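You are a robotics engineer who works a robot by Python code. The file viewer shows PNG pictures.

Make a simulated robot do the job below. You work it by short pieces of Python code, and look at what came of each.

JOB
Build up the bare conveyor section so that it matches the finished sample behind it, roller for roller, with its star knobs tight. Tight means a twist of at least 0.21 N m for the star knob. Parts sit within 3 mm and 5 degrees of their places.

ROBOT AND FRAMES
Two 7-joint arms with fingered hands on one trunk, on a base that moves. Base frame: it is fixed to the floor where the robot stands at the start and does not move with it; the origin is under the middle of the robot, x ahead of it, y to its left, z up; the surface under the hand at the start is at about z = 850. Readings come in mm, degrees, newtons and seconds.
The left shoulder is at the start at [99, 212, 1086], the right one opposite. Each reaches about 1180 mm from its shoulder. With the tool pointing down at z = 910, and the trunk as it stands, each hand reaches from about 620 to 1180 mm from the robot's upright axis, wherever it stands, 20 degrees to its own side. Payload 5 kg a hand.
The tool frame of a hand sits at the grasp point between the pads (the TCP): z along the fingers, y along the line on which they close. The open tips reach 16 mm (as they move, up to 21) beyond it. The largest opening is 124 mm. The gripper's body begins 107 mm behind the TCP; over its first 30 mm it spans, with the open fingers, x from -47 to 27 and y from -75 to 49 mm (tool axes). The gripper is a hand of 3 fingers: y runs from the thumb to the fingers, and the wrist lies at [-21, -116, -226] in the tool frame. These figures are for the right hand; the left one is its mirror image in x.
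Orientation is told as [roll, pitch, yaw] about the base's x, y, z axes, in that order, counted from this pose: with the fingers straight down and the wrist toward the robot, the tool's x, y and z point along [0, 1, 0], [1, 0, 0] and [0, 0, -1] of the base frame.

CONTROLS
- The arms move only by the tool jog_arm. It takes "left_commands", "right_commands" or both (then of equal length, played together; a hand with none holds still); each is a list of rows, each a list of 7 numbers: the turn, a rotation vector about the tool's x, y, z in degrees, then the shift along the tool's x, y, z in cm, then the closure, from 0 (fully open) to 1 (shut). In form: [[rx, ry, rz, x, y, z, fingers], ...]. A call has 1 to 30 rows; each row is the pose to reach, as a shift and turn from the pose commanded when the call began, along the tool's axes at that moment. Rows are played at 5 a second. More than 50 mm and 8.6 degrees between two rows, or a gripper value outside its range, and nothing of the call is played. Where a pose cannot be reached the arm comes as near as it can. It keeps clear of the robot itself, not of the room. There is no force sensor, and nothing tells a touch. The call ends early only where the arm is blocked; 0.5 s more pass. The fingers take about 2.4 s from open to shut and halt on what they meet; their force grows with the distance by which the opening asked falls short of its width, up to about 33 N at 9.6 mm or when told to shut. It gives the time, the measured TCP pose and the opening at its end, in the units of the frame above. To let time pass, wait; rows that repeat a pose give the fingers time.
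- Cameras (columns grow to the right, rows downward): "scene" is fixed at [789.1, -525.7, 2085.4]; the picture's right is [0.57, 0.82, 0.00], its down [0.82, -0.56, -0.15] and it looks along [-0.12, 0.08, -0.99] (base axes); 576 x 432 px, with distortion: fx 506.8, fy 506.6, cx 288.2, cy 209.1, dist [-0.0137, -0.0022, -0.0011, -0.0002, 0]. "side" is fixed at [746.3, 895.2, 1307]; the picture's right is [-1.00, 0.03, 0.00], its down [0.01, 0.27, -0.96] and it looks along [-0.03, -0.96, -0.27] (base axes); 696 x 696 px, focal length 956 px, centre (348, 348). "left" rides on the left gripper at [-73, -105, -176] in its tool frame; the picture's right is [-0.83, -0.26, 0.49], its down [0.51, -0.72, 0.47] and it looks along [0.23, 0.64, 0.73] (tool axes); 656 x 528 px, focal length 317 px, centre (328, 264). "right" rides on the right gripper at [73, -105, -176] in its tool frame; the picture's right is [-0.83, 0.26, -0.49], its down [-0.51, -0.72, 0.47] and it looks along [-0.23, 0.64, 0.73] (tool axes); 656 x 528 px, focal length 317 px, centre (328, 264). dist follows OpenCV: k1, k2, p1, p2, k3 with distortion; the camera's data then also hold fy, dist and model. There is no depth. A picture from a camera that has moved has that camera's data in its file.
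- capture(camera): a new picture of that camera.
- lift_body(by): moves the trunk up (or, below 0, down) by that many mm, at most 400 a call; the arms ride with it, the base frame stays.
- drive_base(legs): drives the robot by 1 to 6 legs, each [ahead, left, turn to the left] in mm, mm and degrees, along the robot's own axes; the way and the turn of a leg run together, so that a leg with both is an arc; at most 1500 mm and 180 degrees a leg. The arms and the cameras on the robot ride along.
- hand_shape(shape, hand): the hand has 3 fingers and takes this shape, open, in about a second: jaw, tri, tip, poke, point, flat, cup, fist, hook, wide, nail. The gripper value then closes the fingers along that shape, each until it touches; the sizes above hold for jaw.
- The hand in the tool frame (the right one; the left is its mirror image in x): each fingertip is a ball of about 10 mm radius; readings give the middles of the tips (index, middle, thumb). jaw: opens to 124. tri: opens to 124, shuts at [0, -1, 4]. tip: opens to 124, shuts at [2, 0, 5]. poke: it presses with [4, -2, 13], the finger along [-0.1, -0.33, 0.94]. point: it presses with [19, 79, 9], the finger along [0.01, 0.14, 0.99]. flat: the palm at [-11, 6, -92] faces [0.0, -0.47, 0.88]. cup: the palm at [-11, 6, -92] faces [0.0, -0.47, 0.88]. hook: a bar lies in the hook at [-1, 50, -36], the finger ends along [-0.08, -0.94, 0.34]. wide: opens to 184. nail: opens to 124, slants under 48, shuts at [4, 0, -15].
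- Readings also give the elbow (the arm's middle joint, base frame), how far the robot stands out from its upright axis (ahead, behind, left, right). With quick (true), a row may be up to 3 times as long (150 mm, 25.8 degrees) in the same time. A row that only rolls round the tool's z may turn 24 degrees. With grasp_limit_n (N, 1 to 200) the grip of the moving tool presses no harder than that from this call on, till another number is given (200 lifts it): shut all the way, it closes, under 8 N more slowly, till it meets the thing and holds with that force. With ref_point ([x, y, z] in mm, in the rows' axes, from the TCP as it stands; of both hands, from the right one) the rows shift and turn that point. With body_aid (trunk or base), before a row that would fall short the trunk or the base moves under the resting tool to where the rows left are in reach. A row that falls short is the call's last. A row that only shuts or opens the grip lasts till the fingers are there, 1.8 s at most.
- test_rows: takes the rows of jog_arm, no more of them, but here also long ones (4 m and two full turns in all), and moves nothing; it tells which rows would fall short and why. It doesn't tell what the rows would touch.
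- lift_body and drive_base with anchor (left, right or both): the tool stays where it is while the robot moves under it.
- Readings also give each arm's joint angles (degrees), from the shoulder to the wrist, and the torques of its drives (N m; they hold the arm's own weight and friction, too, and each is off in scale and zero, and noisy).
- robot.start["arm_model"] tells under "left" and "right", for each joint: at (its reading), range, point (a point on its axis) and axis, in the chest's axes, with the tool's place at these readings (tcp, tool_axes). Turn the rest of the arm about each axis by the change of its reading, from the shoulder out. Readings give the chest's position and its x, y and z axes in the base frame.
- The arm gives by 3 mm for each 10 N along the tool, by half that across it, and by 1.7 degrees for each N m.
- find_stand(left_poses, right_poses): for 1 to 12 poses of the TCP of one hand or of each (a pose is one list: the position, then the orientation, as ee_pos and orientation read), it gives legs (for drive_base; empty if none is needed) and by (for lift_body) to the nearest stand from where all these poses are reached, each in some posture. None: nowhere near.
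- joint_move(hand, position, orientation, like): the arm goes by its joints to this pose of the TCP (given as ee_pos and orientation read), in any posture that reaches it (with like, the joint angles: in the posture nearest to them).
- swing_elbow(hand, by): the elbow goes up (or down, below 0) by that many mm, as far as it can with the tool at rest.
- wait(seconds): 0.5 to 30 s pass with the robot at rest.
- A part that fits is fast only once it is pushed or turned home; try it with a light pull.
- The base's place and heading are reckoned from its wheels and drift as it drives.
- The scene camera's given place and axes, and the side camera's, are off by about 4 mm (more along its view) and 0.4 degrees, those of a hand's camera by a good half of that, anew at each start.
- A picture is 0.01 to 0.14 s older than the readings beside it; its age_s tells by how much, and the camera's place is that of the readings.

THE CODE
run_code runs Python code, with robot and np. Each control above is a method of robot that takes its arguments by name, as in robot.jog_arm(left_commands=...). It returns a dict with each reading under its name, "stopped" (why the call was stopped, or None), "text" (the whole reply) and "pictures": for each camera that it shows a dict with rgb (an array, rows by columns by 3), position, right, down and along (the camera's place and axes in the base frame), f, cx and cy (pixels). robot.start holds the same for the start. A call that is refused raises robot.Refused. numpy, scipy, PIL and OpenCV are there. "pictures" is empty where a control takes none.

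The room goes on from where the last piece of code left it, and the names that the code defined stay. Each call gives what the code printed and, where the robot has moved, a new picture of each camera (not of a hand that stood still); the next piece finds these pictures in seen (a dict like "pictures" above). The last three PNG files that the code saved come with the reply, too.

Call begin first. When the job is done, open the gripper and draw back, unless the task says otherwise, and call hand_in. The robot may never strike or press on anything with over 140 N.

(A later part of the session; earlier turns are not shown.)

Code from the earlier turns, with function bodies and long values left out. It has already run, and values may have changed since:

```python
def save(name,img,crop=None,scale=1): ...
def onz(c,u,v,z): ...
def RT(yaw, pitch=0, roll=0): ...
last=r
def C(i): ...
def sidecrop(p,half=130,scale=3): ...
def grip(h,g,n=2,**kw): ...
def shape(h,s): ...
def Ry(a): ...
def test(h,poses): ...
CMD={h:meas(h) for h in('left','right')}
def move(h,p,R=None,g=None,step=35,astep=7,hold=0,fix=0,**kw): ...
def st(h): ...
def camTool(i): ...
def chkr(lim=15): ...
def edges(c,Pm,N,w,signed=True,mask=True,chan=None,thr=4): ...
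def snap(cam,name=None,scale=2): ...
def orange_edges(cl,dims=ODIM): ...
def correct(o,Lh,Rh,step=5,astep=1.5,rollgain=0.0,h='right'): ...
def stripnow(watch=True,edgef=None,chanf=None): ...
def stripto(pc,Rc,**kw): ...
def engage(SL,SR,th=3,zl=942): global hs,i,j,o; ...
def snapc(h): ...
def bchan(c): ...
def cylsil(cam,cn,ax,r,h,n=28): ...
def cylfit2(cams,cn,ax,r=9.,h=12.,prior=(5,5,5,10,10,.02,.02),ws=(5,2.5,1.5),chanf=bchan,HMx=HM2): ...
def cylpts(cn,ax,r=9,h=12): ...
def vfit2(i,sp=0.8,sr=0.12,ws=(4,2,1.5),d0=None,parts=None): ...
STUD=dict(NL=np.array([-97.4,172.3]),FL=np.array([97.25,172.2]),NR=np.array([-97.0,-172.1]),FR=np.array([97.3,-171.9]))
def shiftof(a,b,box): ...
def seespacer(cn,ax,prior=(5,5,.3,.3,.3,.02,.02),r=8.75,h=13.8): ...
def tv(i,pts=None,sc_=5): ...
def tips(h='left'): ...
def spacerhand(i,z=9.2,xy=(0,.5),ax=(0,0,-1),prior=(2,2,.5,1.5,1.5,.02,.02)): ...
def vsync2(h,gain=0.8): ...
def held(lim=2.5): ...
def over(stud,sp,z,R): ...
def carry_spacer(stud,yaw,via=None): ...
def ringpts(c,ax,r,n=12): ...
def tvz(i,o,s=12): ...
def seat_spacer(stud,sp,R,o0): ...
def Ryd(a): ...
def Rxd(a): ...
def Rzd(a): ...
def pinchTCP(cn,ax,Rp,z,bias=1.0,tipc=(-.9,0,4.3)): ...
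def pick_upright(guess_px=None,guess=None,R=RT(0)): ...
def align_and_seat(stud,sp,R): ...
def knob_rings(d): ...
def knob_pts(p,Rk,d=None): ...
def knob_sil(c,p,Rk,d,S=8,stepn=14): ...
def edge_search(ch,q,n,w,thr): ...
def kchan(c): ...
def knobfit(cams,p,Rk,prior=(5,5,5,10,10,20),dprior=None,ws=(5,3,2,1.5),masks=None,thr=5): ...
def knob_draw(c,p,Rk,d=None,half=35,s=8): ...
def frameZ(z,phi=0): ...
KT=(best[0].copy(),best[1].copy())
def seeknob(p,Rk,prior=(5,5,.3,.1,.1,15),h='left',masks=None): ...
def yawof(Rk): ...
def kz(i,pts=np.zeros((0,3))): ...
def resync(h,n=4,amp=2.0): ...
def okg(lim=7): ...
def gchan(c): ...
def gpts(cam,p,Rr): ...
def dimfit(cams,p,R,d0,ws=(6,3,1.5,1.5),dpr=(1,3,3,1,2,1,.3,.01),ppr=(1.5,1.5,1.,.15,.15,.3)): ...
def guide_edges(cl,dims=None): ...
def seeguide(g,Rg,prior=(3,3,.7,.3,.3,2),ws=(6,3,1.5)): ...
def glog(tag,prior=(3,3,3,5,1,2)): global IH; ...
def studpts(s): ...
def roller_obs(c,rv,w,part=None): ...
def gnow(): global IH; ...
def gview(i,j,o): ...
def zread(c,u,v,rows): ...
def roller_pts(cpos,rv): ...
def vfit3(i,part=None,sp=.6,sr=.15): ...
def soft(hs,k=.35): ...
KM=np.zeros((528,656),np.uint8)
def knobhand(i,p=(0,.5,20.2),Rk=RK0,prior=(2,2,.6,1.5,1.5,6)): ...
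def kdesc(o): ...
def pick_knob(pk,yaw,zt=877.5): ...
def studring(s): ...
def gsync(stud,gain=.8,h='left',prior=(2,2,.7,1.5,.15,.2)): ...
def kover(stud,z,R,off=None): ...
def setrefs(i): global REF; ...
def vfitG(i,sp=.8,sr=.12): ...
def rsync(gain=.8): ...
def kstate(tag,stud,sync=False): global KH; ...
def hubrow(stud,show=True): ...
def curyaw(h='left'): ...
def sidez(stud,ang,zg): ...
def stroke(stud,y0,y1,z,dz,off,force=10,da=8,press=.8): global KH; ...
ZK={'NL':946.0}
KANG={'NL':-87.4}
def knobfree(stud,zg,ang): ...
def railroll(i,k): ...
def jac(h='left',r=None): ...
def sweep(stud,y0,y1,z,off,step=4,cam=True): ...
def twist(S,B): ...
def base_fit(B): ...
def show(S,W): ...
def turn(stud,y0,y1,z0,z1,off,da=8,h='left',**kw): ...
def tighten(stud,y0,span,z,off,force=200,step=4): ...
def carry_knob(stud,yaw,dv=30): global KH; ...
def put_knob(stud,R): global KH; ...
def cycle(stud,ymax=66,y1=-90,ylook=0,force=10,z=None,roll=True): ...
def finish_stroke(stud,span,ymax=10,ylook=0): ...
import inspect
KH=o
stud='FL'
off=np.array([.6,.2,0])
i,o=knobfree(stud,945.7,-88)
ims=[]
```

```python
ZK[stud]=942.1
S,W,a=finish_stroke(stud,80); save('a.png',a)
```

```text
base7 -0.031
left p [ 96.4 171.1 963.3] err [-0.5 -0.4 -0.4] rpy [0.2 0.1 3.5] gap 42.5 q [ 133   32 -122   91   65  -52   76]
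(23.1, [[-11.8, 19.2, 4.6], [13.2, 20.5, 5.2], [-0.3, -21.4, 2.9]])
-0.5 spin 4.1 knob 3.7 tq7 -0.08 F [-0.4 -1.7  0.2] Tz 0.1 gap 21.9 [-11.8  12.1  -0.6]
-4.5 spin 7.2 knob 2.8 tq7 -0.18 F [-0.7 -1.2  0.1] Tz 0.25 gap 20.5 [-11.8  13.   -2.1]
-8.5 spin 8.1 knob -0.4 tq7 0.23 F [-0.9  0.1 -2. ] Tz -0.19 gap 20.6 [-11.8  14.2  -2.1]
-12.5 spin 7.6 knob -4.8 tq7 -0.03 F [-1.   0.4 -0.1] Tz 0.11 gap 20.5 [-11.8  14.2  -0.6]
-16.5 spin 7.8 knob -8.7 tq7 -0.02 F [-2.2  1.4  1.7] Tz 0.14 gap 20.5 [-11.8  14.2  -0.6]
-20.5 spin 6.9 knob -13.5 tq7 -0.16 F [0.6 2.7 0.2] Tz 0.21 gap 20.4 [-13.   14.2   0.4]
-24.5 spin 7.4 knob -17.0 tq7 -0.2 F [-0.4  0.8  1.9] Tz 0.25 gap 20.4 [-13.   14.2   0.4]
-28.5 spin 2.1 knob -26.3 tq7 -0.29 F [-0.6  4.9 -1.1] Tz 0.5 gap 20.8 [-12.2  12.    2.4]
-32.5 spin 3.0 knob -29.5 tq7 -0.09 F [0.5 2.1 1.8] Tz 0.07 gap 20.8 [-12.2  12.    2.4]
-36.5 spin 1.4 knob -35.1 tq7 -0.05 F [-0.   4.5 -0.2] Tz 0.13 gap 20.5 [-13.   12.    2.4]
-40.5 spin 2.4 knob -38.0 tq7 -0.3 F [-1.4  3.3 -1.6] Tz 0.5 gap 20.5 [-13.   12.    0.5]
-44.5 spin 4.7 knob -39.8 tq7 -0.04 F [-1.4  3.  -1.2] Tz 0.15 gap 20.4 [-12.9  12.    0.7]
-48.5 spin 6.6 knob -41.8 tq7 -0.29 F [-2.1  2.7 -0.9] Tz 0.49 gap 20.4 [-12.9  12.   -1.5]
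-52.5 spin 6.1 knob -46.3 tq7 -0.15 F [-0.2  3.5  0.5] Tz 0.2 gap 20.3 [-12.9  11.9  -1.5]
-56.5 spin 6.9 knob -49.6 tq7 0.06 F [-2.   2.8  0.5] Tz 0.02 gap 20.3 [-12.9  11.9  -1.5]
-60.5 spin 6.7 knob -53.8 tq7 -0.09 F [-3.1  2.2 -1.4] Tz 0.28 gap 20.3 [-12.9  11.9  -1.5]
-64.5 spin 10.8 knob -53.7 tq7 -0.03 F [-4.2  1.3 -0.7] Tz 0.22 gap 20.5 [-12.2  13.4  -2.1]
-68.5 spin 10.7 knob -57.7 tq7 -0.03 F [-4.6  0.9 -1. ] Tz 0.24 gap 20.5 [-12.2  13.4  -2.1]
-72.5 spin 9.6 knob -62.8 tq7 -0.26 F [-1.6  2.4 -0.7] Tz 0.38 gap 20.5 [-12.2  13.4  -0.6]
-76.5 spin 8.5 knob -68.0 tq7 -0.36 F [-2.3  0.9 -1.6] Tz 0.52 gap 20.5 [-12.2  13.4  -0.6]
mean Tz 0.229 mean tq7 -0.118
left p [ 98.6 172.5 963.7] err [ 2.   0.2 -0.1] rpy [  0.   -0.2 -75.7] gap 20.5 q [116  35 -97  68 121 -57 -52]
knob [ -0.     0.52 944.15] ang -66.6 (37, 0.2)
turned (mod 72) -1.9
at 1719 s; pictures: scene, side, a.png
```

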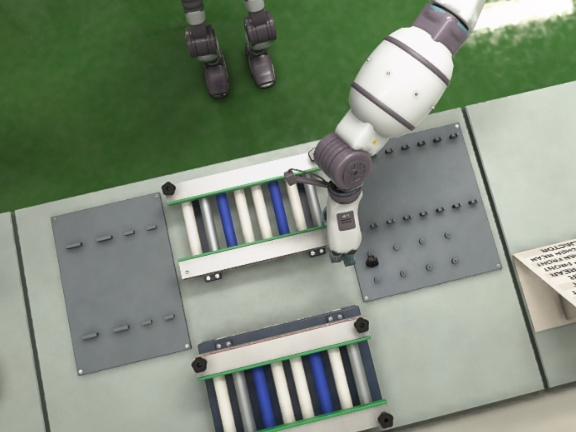

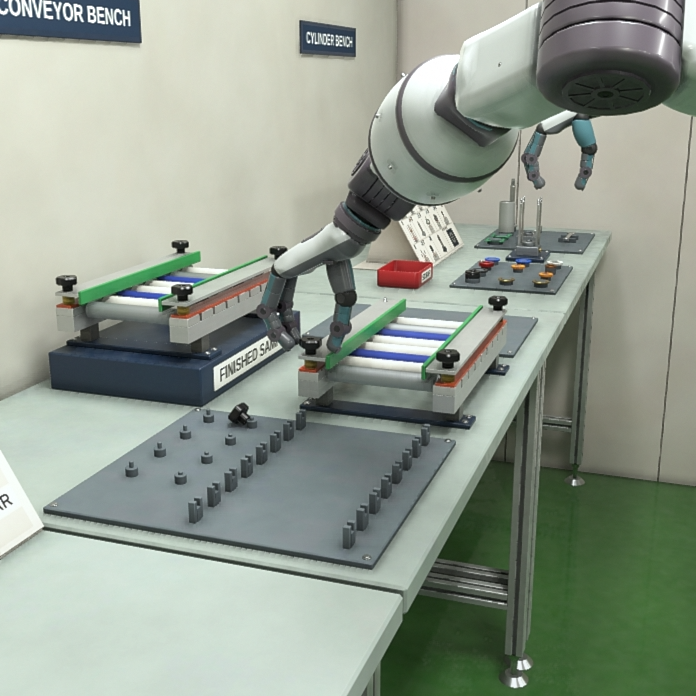

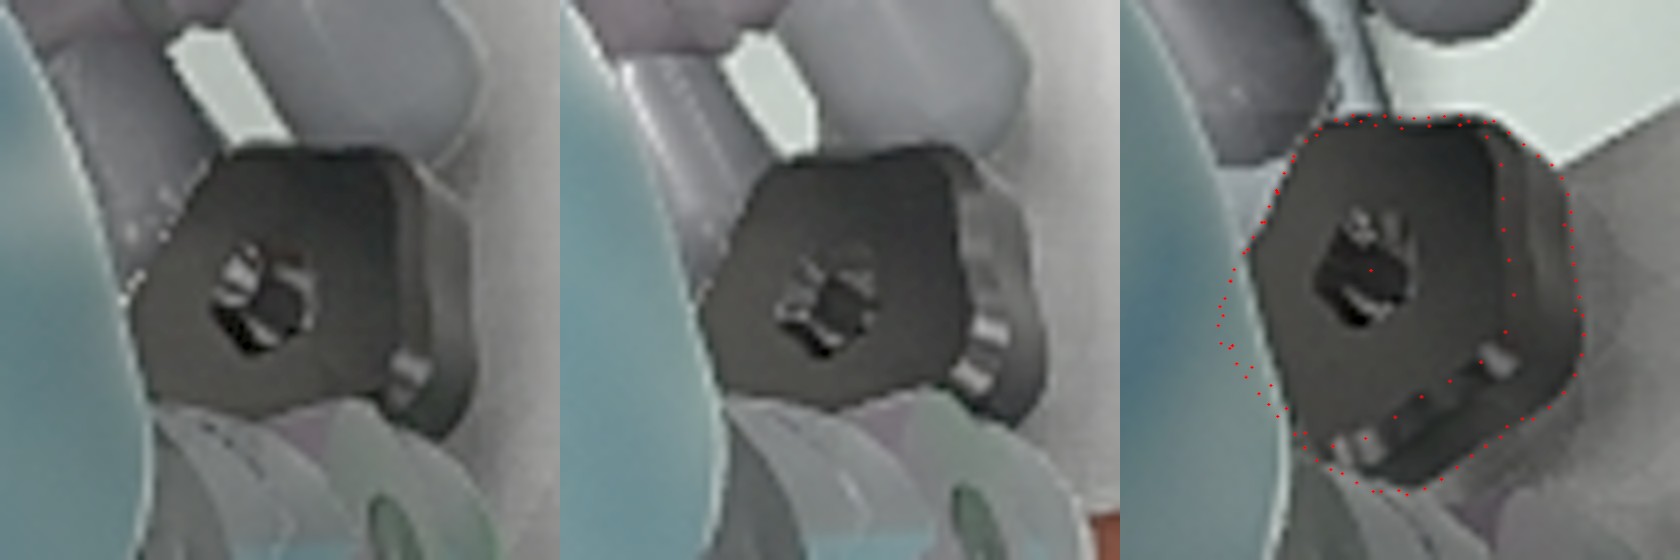

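```python
S,W,a=finish_stroke(stud,72); save('a.png',a)
```

```text
base7 -0.063
left p [ 97.1 171.6 963.7] err [-0.  -0.  -0.1] rpy [ 0.1 -0.1  5.3] gap 42.5 q [ 132   32 -121   91   64  -54   78]
(22.4, [[-12.1, 19.7, 4.3], [12.8, 21.4, 5.1], [-0.3, -22.2, 2.9]])
1.4 spin 3.3 knob 4.7 tq7 0.23 F [ 1.2  2.3 -3.2] Tz -0.24 gap 22.4 [-12.1  13.1  -0.7]
-2.6 spin 6.9 knob 4.3 tq7 0.1 F [-0.5  0.6 -3.7] Tz -0.03 gap 20.5 [-13.5  13.1  -2.8]
-6.6 spin 11.4 knob 4.8 tq7 -0.16 F [-0.1  1.2 -2.6] Tz 0.26 gap 20.5 [-13.5  13.2  -3.8]
-10.6 spin 13.4 knob 2.9 tq7 -0.13 F [-0.9  3.6 -1.8] Tz 0.3 gap 20.7 [-13.5  13.2  -4.2]
-14.6 spin 12.2 knob -2.3 tq7 -0.1 F [-2.8  2.6  0.3] Tz 0.29 gap 20.5 [-13.5  13.2  -4.1]
-18.6 spin 10.6 knob -8.0 tq7 -0.18 F [-4.   0.7 -1.3] Tz 0.43 gap 19.8 [-13.5  13.3  -3.1]
-22.6 spin 10.5 knob -12.1 tq7 -0.18 F [-3.2  2.   1. ] Tz 0.38 gap 19.8 [-13.5  13.3  -2.5]
-26.6 spin 8.0 knob -18.6 tq7 -0.45 F [-2.   2.2 -1.3] Tz 0.67 gap 19.6 [-13.1  13.3  -0.8]
-30.6 spin 8.9 knob -21.6 tq7 -0.03 F [-1.2  2.6 -0. ] Tz 0.08 gap 19.6 [-13.1  13.3  -0.8]
-34.6 spin 6.2 knob -28.4 tq7 -0.22 F [-2.5  5.7  0.1] Tz 0.45 gap 20.0 [-13.3  11.9  -0.1]
-38.6 spin 6.0 knob -32.6 tq7 -0.04 F [-0.6  3.9 -3. ] Tz 0.12 gap 20.0 [-12.9  11.9  -0.1]
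-42.6 spin 6.0 knob -36.6 tq7 -0.26 F [ 0.5  6.5 -1.2] Tz 0.36 gap 20.0 [-12.9  11.9  -0.1]
-46.6 spin 6.6 knob -40.0 tq7 -0.29 F [ 0.5  5.  -1.3] Tz 0.35 gap 20.0 [-12.9  11.9  -0.1]
-50.6 spin 6.0 knob -44.6 tq7 -0.39 F [-1.   3.5  0.2] Tz 0.5 gap 20.0 [-12.9  11.9  -0.1]
-54.6 spin 7.7 knob -46.8 tq7 -0.22 F [-1.2  3.6 -1.3] Tz 0.31 gap 20.1 [-12.9  11.9  -1.1]
-58.6 spin 13.0 knob -45.6 tq7 -0.04 F [-2.   3.8 -0.6] Tz 0.11 gap 20.3 [-12.9  11.9  -1.9]
-62.6 spin 16.6 knob -46.0 tq7 -0.47 F [-0.5  2.8 -0.7] Tz 0.53 gap 20.3 [-12.6  12.2  -3. ]
-66.6 spin 14.7 knob -51.9 tq7 0.09 F [ 4.3  3.5 -2. ] Tz -0.4 gap 19.9 [-12.1  12.7  -2.4]
mean Tz 0.249 mean tq7 -0.152
left p [ 95.8 171.7 963.6] err [-0.8 -0.4 -0.2] rpy [  0.1  -0.1 -65.7] gap 19.9 q [ 118   37 -101   74  116  -50  -39]
knob [  0.09   0.25 944.19] ang -45.1 (33, 0.16)
turned (mod 72) 50.5
at 1754 s; pictures: scene, side, a.png
```

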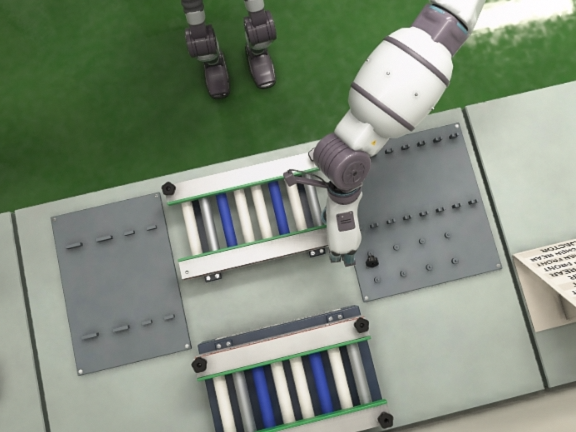

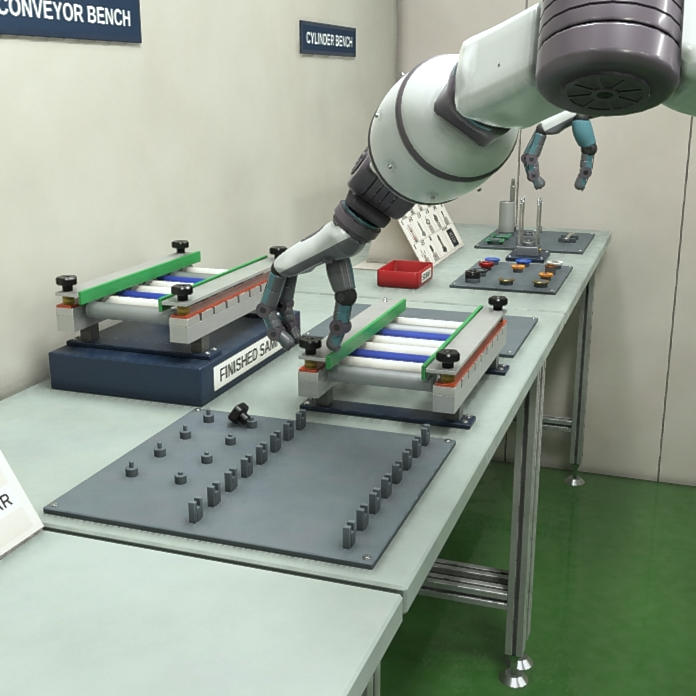

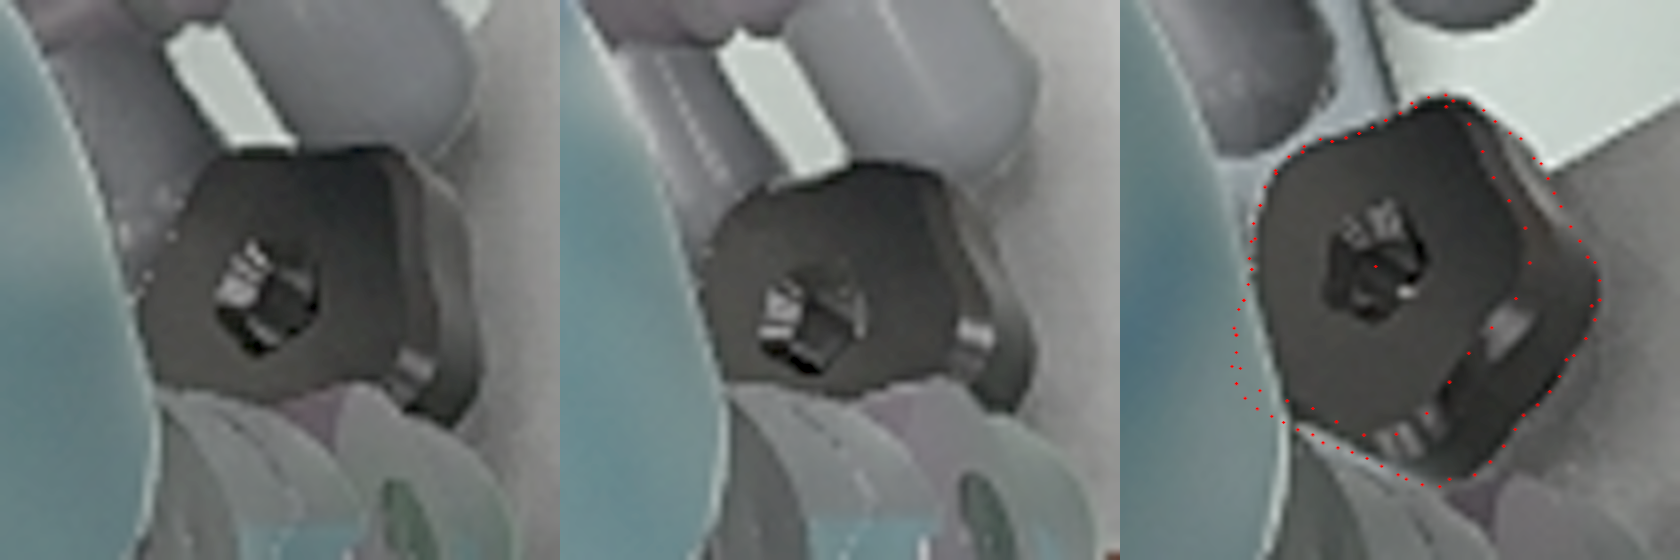

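```python
S,W,a=finish_stroke(stud,36,ymax=30); save('a.png',a)
```

```text
base7 -0.059
left p [ 97.9 171.  964.4] err [ 0.5 -0.4  0.5] rpy [-0.2  0.4 27. ] gap 41.6 q [ 134   27 -122   89   67  -66   98]
(21.3, [[-12.0, 17.2, 5.9], [12.3, 19.8, 4.2], [0.1, -23.0, 3.3]])
22.9 spin 2.9 knob 25.8 tq7 -0.1 F [-0.1  0.8  3.6] Tz 0.08 gap 21.3 [-12.3  12.3  -0.7]
18.9 spin 7.3 knob 26.2 tq7 0.03 F [-2.1  0.2  0.1] Tz 0.06 gap 20.0 [-13.8  13.6  -2.6]
14.9 spin 11.7 knob 26.6 tq7 -0.19 F [-1.9  0.1  2.7] Tz 0.27 gap 19.9 [-13.9  13.4  -3.8]
10.9 spin 15.1 knob 26.0 tq7 -0.15 F [-2.6  0.8  1.1] Tz 0.27 gap 20.6 [-11.9  13.4  -4.8]
6.9 spin 20.5 knob 27.4 tq7 -0.23 F [-4.8 -0.9  1.1] Tz 0.45 gap 20.7 [-12.8  13.4  -6.1]
2.9 spin 29.4 knob 32.3 tq7 -0.4 F [ 2.  -1.5  1.4] Tz 0.25 gap 20.1 [-11.4  12.8  -1.7]
-1.1 spin 28.4 knob 27.3 tq7 -0.79 F [ 5.3 -2.2  0.3] Tz 0.54 gap 19.0 [-13.1  12.8  -2.4]
-5.1 spin 21.8 knob 16.7 tq7 -0.59 F [4.2 0.9 0.5] Tz 0.39 gap 20.1 [-13.2  12.6  -4. ]
-9.1 spin 21.7 knob 12.6 tq7 -0.63 F [ 5.9  0.9 -0.6] Tz 0.35 gap 19.9 [-13.2  13.2  -5.7]
mean Tz 0.297 mean tq7 -0.339
left p [ 98.1 168.3 964.1] err [ 1.1 -3.3  0.3] rpy [ 0.1 -0.4 -7.8] gap 19.9 q [ 133   34 -121   91   68  -45   63]
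knob [  0.14   0.15 943.86] ang 27.7 (34, 0.2)
turned (mod 72) -0.8
at 1775 s; pictures: scene, side, a.png
```

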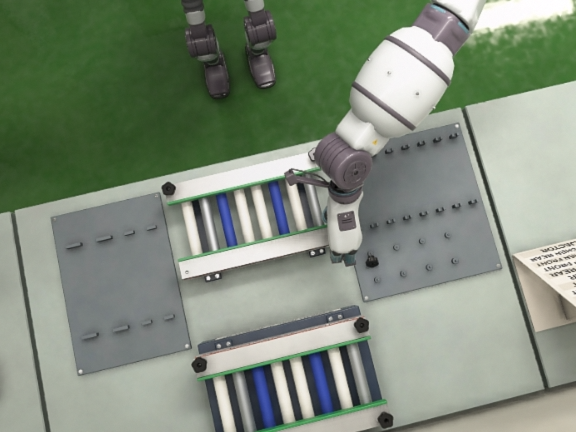

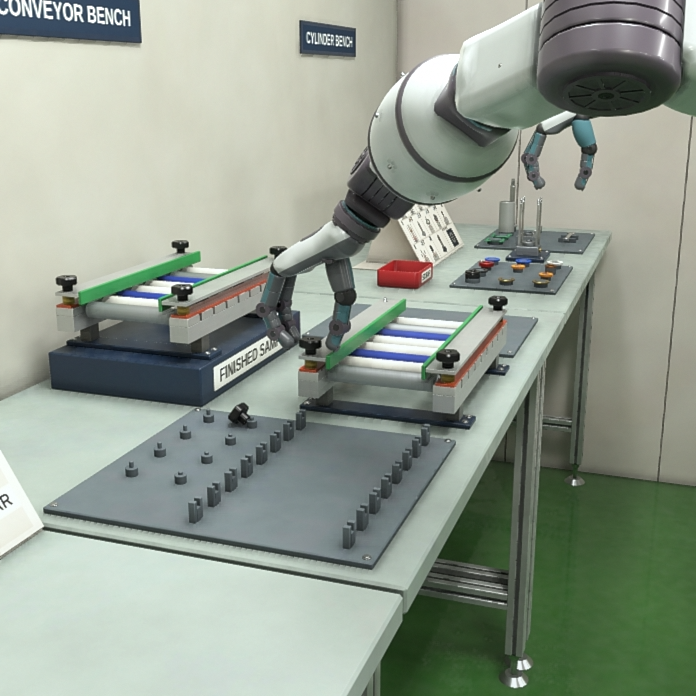

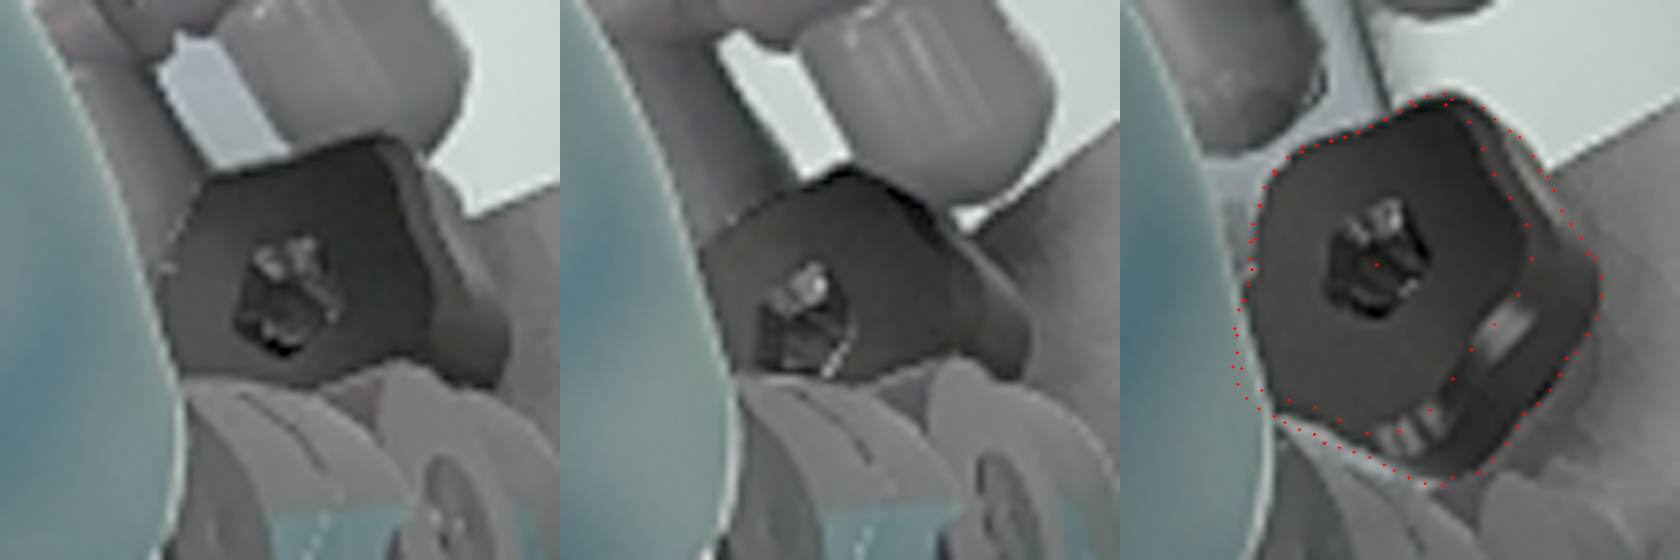

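```python
move('left',kover('FL',1015,RT(0),off),RT(0),step=12)
move('left',[130,290,1015],RT(0),step=20); st('left'); print(last['left_elbow'])
i=snap('scene'); print(onz(C(i),(362,325),1020), onz(C(i),(199,365),1020))
for y in (-99,-90,81):
    print(y,test('left',[([130,290,1015],RT(y/2)),([174,251,1000],RT(y)),([174,251,930],RT(y)),([174,251,875],RT(y))]))
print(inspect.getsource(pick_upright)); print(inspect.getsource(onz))
```

```text
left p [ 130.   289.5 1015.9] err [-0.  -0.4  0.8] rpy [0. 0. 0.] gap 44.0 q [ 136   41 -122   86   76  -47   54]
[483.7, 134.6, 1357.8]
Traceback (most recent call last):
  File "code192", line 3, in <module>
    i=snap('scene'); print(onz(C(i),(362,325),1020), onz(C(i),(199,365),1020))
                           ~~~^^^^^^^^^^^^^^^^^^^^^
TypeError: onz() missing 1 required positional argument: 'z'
at 1779 s; pictures: scene, left, side
```

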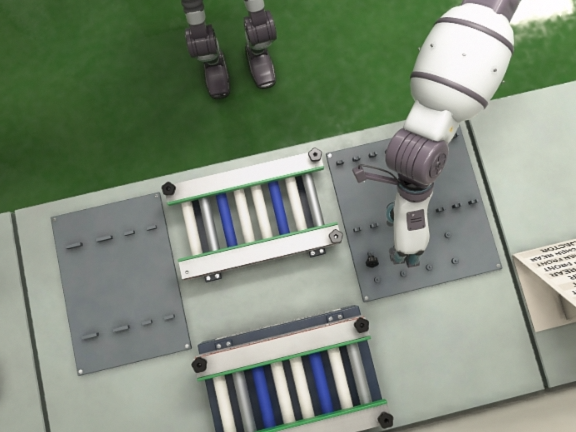

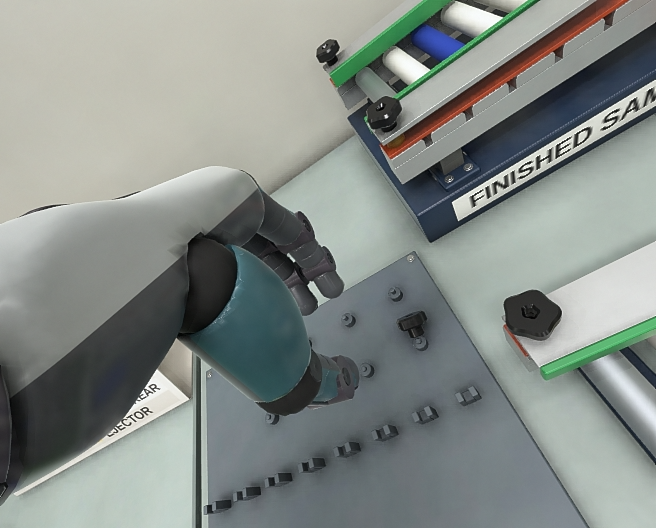

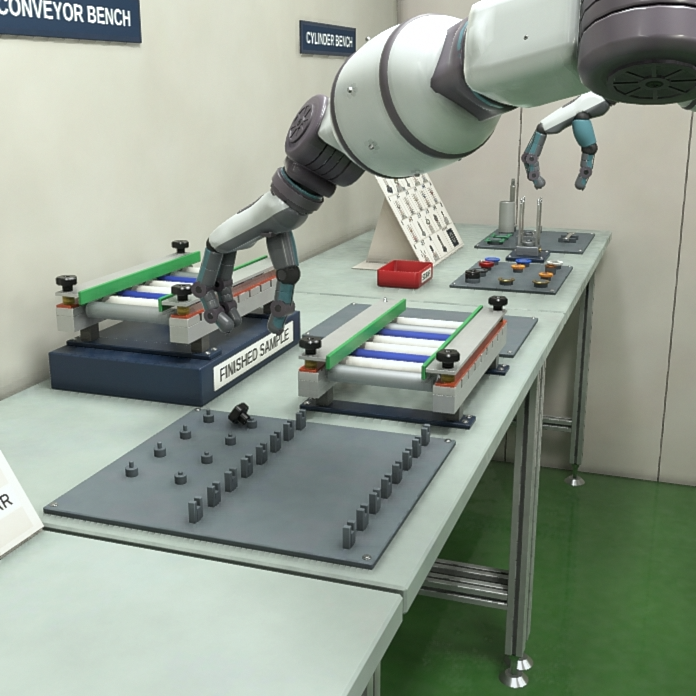

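```python
i=snap('scene'); print(onz(C(i),362,325,1020), onz(C(i),199,365,1020))
for y in (-99,-90,81):
    print(y,test('left',[([130,290,1015],RT(y/2)),([174,251,1000],RT(y)),([174,251,930],RT(y)),([174,251,875],RT(y))]))
```

```text
[ 291.4  165.1 1020. ] [ 289.09 -177.85 1020.  ]
-99 left hand would fall short: row 3, 4 (row 3: the arm is stretched; short by 63.0 mm and 1.0 degrees; the last pose is in reach with the trunk moved by -50.0 mm; with body_aid the robot looks for a place from which the rows are in reach)
left fingertips at the last pose, as now bent (base frame): [[836.0, -346.0, 870.0], [858.0, -357.0, 869.0], [878.0, -297.0, 871.0]]
-90 every row is in reach
left fingertips at the last pose, as now bent (base frame): [[840.0, -350.0, 870.0], [863.0, -357.0, 869.0], [873.0, -295.0, 871.0]]
81 every row is in reach
left fingertips at the last pose, as now bent (base frame): [[888.0, -304.0, 870.0], [867.0, -293.0, 869.0], [846.0, -353.0, 871.0]]
at 1779 s; pictures: scene, side
```

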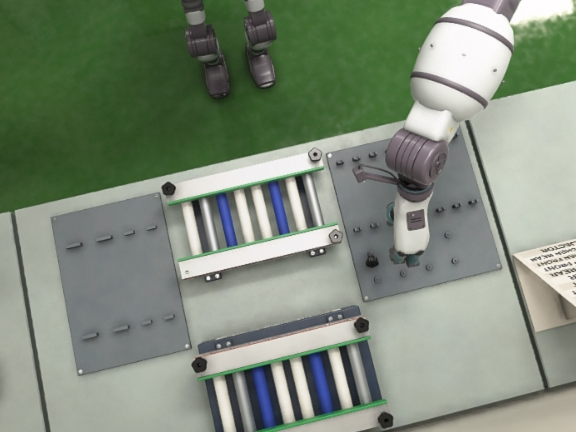

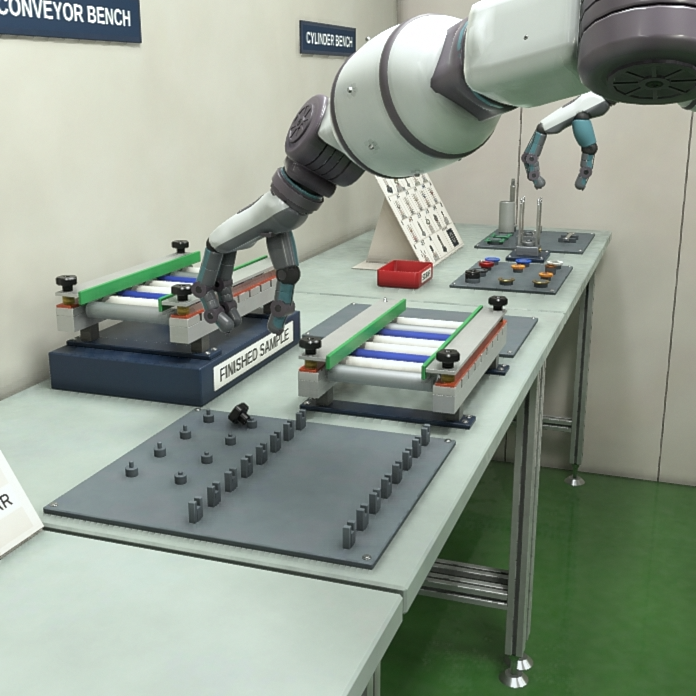

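```python
move('left',[100,330,1015],RT(0),step=20)
shape('left','tip'); grip('left',0.65,4); print(tips())
for y in (81,60,30,0):
    print('neg',y,test('left',[([20,424,960],RT(y)),([20,424,930],RT(y)@Ry(-30)),([20,424,876],RT(y)@Ry(-56))])[:260])
for y in (-90,-60,-30,0,30):
    print('pos',y,test('left',[([20,424,960],RT(y)),([20,424,930],RT(y)@Ry(30)),([20,424,876],RT(y)@Ry(56))])[:260])
```

```text
(39.0, [[-0.5, 31.7, 5.4], [12.9, -3.8, -56.9], [0.0, -33.0, 4.3]])
neg 81 every row is in reach
left fingertips at the last pose, as now bent (base frame): [[798.0, -82.0, 874.0], [729.0, -84.0, 897.0], [765.0, -138.0, 874.0]]
neg 60 every row is in reach
left fingertips at the last pose, as now bent (base frame): [[806.0, -91.0, 874.0], [740.0, -68.0, 897.0], [755.0, -131.0, 874.0]]
neg 30 every row is in reach
left fingertips at the last pose, as now bent (base frame): [[810.0, -107.0, 874.0], [765.0, -55.0, 897.0], [746.0, -116.0, 874.0]]
neg 0 every row is in reach
left fingertips at the last pose, as now bent (base frame): [[806.0, -124.0, 874.0], [794.0, -55.0, 897.0], [746.0, -99.0, 874.0]]
pos -90 every row is in reach
left fingertips at the last pose, as now bent (base frame): [[770.0, -139.0, 872.0], [742.0, -90.0, 919.0], [793.0, -78.0, 874.0]]
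pos -60 every row is in reach
left fingertips at the last pose, as now bent (base frame): [[787.0, -139.0, 872.0], [738.0, -110.0, 919.0], [776.0, -75.0, 874.0]]
pos -30 every row is in reach
left fingertips at the last pose, as now bent (base frame): [[801.0, -130.0, 872.0], [745.0, -130.0, 919.0], [760.0, -80.0, 874.0]]
pos 0 every row is in reach
left fingertips at the last pose, as now bent (base frame): [[809.0, -116.0, 872.0], [760.0, -144.0, 919.0], [748.0, -93.0, 874.0]]
pos 30 every row is in reach
left fingertips at the last pose, as now bent (base frame): [[809.0, -99.0, 872.0], [781.0, -148.0, 919.0], [745.0, -110.0, 874.0]]
at 1784 s; pictures: scene, left, side
```

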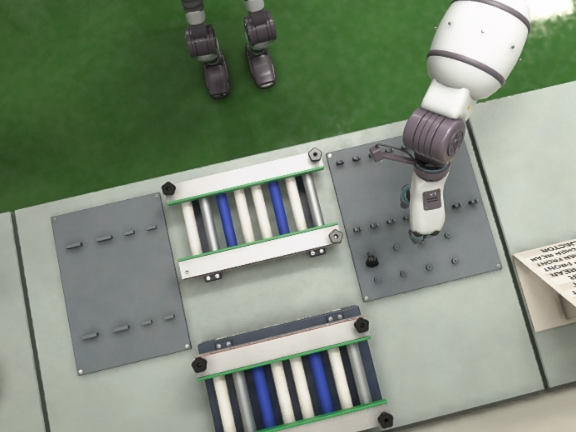

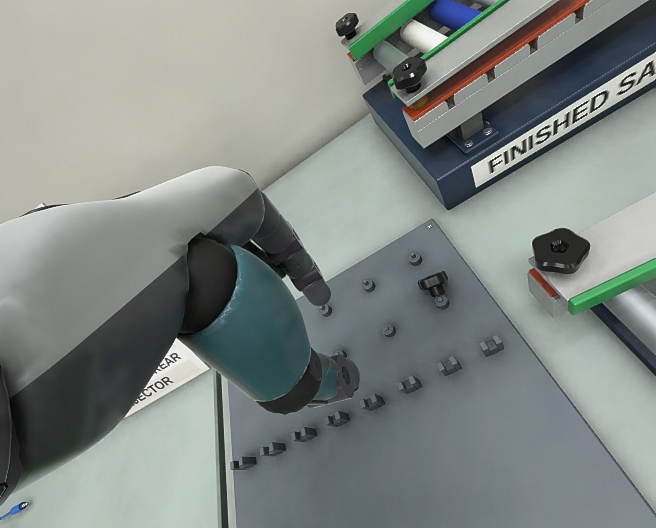

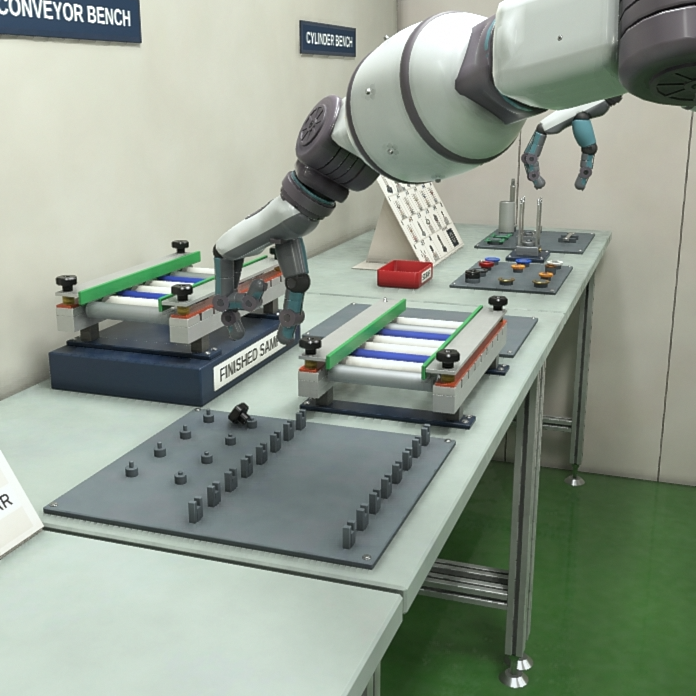

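```python
pT,RTk=KT
i0=snapc('left')
move('left',[150,300,1000],RT(40),step=20)
R=RT(81)
move('left',[150,262,985],R,step=20)
move('left',[148,258,935],R,step=15); st('left')
i,p1,R1,o=seeknob(pT,RTk,prior=(3,3,.5,4,4,6)); print(p1,R1,o[3:])
a=knob_draw(camTool(i),o[0],o[1]); i1=snapc('left')
o2=knobfit([C(i0),C(i1)],p1,R1,prior=(3,3,1,4,4,6)); print(o2)
save('a.png',np.hstack([a,knob_draw(C(i0),o2[0],o2[1],half=20,s=14),knob_draw(C(i1),o2[0],o2[1])]))
```

```text
left p [149.5 257.8 934.4] err [ 1.2 -0.1 -0.5] rpy [ 0.3 -0.1 80.9] gap 38.5 q [ 126   17 -122   61   81  -89  124]
[159.21 253.63 865.27] [[ 0.3  -0.46  0.84]
 [ 0.92  0.37 -0.12]
 [-0.26  0.81  0.53]] (63, 0.09)
(array([159.56, 253.95, 864.87]), array([[ 0.31, -0.46,  0.83],
       [ 0.92,  0.38, -0.12],
       [-0.26,  0.8 ,  0.54]]), array([15.15,  1.05, 10.1 , 21.3 ,  1.5 ,  7.5 ]), 111, 0.13)
at 1788 s; pictures: scene, left, side, a.png
```

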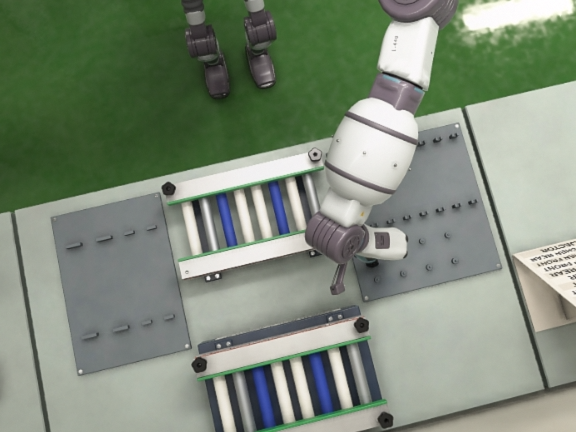

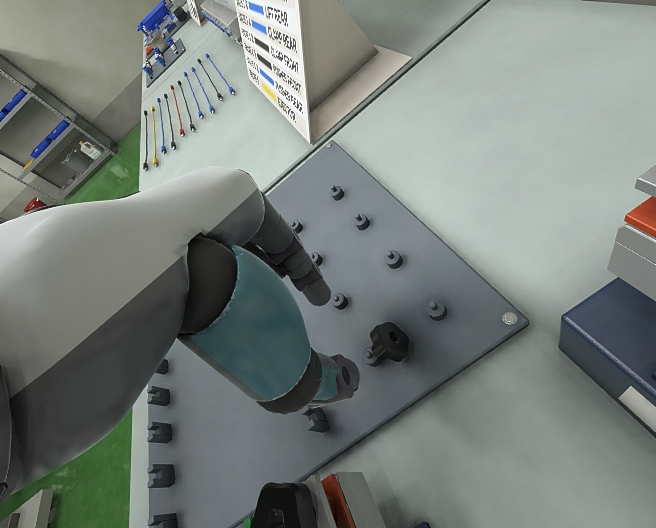

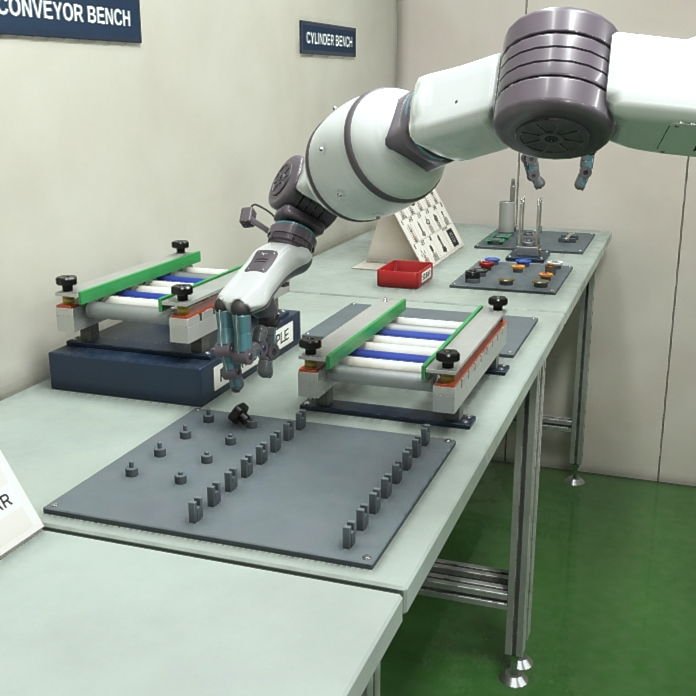

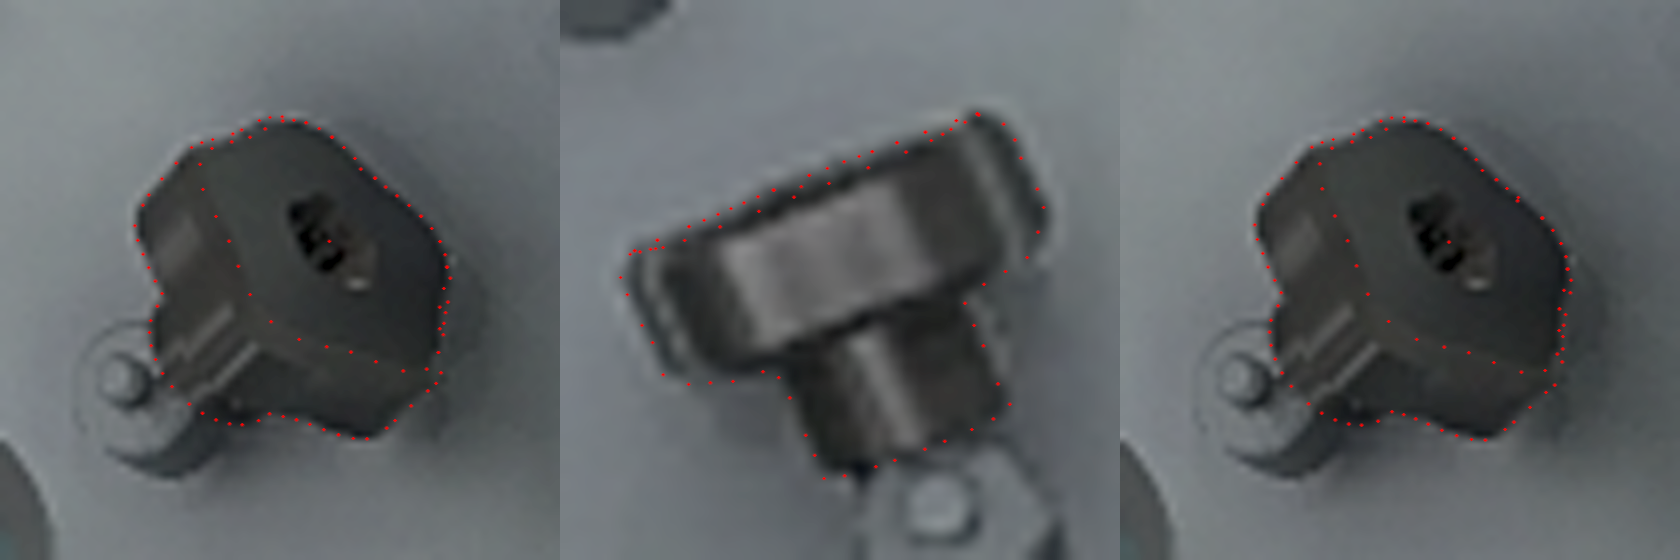

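```python
pT=.5*(p1+o2[0]); RTk=R1; ax=RTk[:,2]
hz=np.cross([0,0,1.],ax); hz/=np.linalg.norm(hz); dn=np.cross(hz,ax); dn*=-np.sign(dn[2])
yw=np.degrees(np.arctan2(hz[1],hz[0])); R=RT(yw); bm=pT+15.7*ax+2.8*dn; print(yw,bm)
tp=bm-R@np.array([-.5,-.3,4.6]); print(tp)
print(test('left',[(tp+[0,0,30],R),(tp,R)]))
move('left',tp+[0,0,50],R,step=15)
move('left',tp+[0,0,25],R,step=12); st('left')
i,p2,R2,o=seeknob(pT,RTk,prior=(2,2,.5,2,2,3)); print(p2-pT,o[3:])
a=knob_draw(camTool(i),o[0],o[1],half=50,s=6)
save('a.png',np.hstack([a,sidecrop(bm,50,6)]))
```

```text
81.79362360241397 [174.   251.68 871.08]
[173.55 252.05 875.68]
every row is in reach
left fingertips at the last pose, as now bent (base frame): [[877.0, -296.0, 871.0], [847.0, -320.0, 933.0], [845.0, -352.0, 872.0]]
left p [173.8 251.8 901.2] err [ 0.2 -0.2  0.4] rpy [ 0.   0.1 81.8] gap 38.5 q [ 122   13 -122   51   81  -87  121]
[ 0.45  0.13 -0.27] (51, 0.15)
at 1790 s; pictures: scene, left, side, a.png
```

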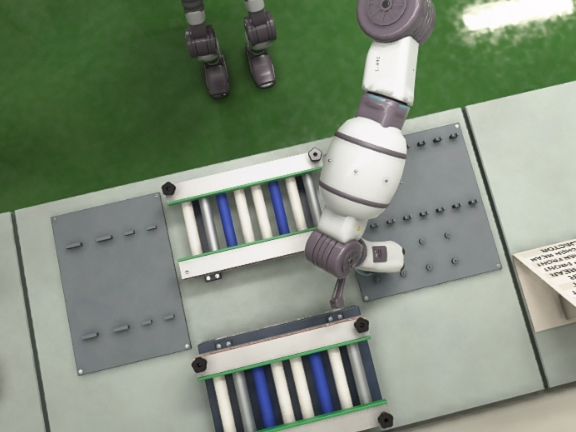

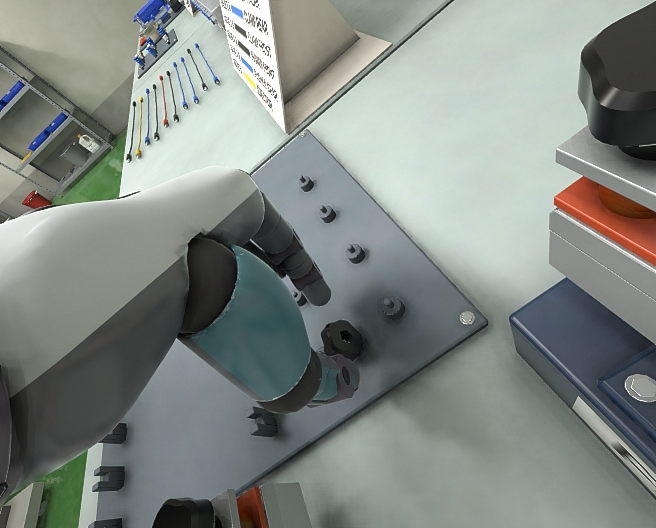

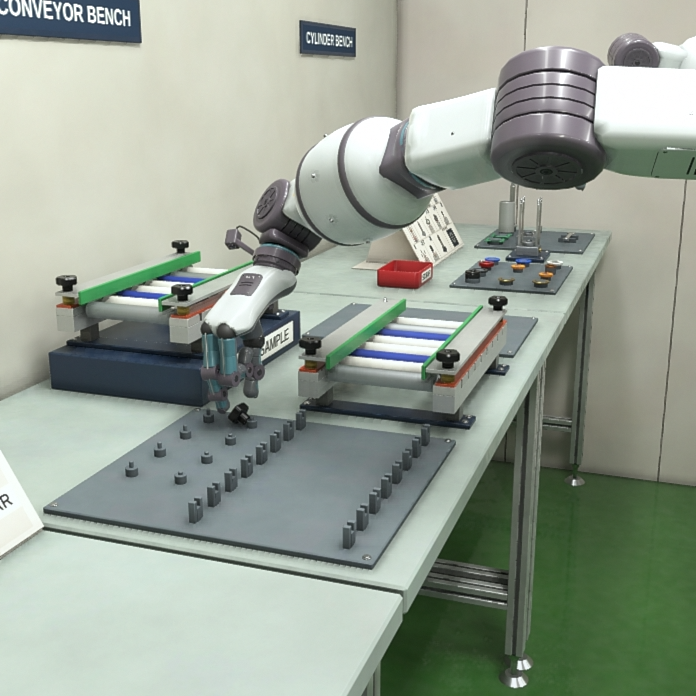

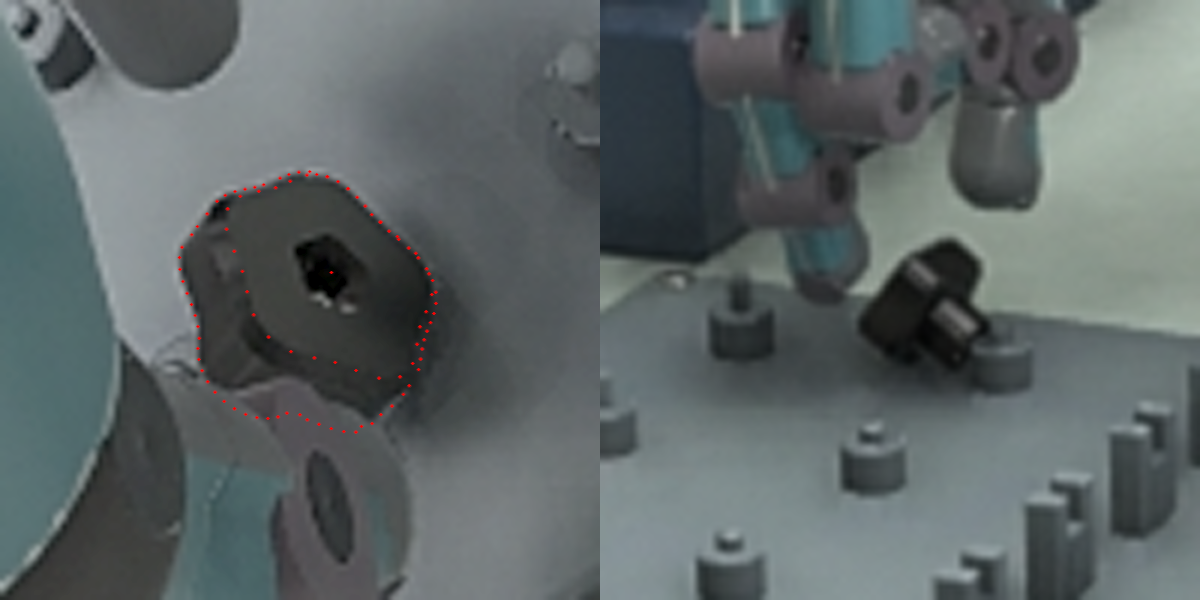

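```python
tp=tp+[.3,.1,-.2]
move('left',tp,R,step=6,gain=0); st('left')
grip('left',1.0,4,grasp_limit_n=10); print(tips())
ia=snap('left'); s0=sidecrop(bm,40,7)
move('left',tp+[0,0,6],R,step=3,gain=0); print(tips())
i=snap('left'); pc,Rc=CMD['left']
o=knobfit([camTool(i)],R.T@(pT-tp),R.T@RTk,prior=(2,2,2,5,5,6),ws=(4,2.5,1.5),masks=[KM],thr=4); print(o, 'axis',R@o[1][:,2])
save('a.png',np.hstack([kz(ia),knob_draw(camTool(i),o[0],o[1]),sidecrop(bm,40,7)]))
```

```text
left p [172.8 250.3 874.5] err [-1.  -1.9 -1. ] rpy [ 0.1  0.  81.8] gap 38.5 q [ 119   13 -120   50   79  -87  122]
(25.7, [[-2.0, 22.5, 4.9], [13.5, -5.7, -68.9], [-0.8, -22.8, 4.0]])
(25.7, [[-2.0, 22.5, 4.9], [13.0, -2.6, -71.3], [-0.8, -22.8, 4.0]])
(array([13.38,  0.29,  9.57]), array([[-0.16,  0.5 , -0.85],
       [ 0.93,  0.36,  0.04],
       [ 0.33, -0.79, -0.52]]), array([15.15,  1.05, 10.1 , 21.3 ,  1.5 ,  7.5 ]), 17, 0.09) axis [ 0.85 -0.08  0.52]
at 1795 s; pictures: scene, left, side, a.png
```

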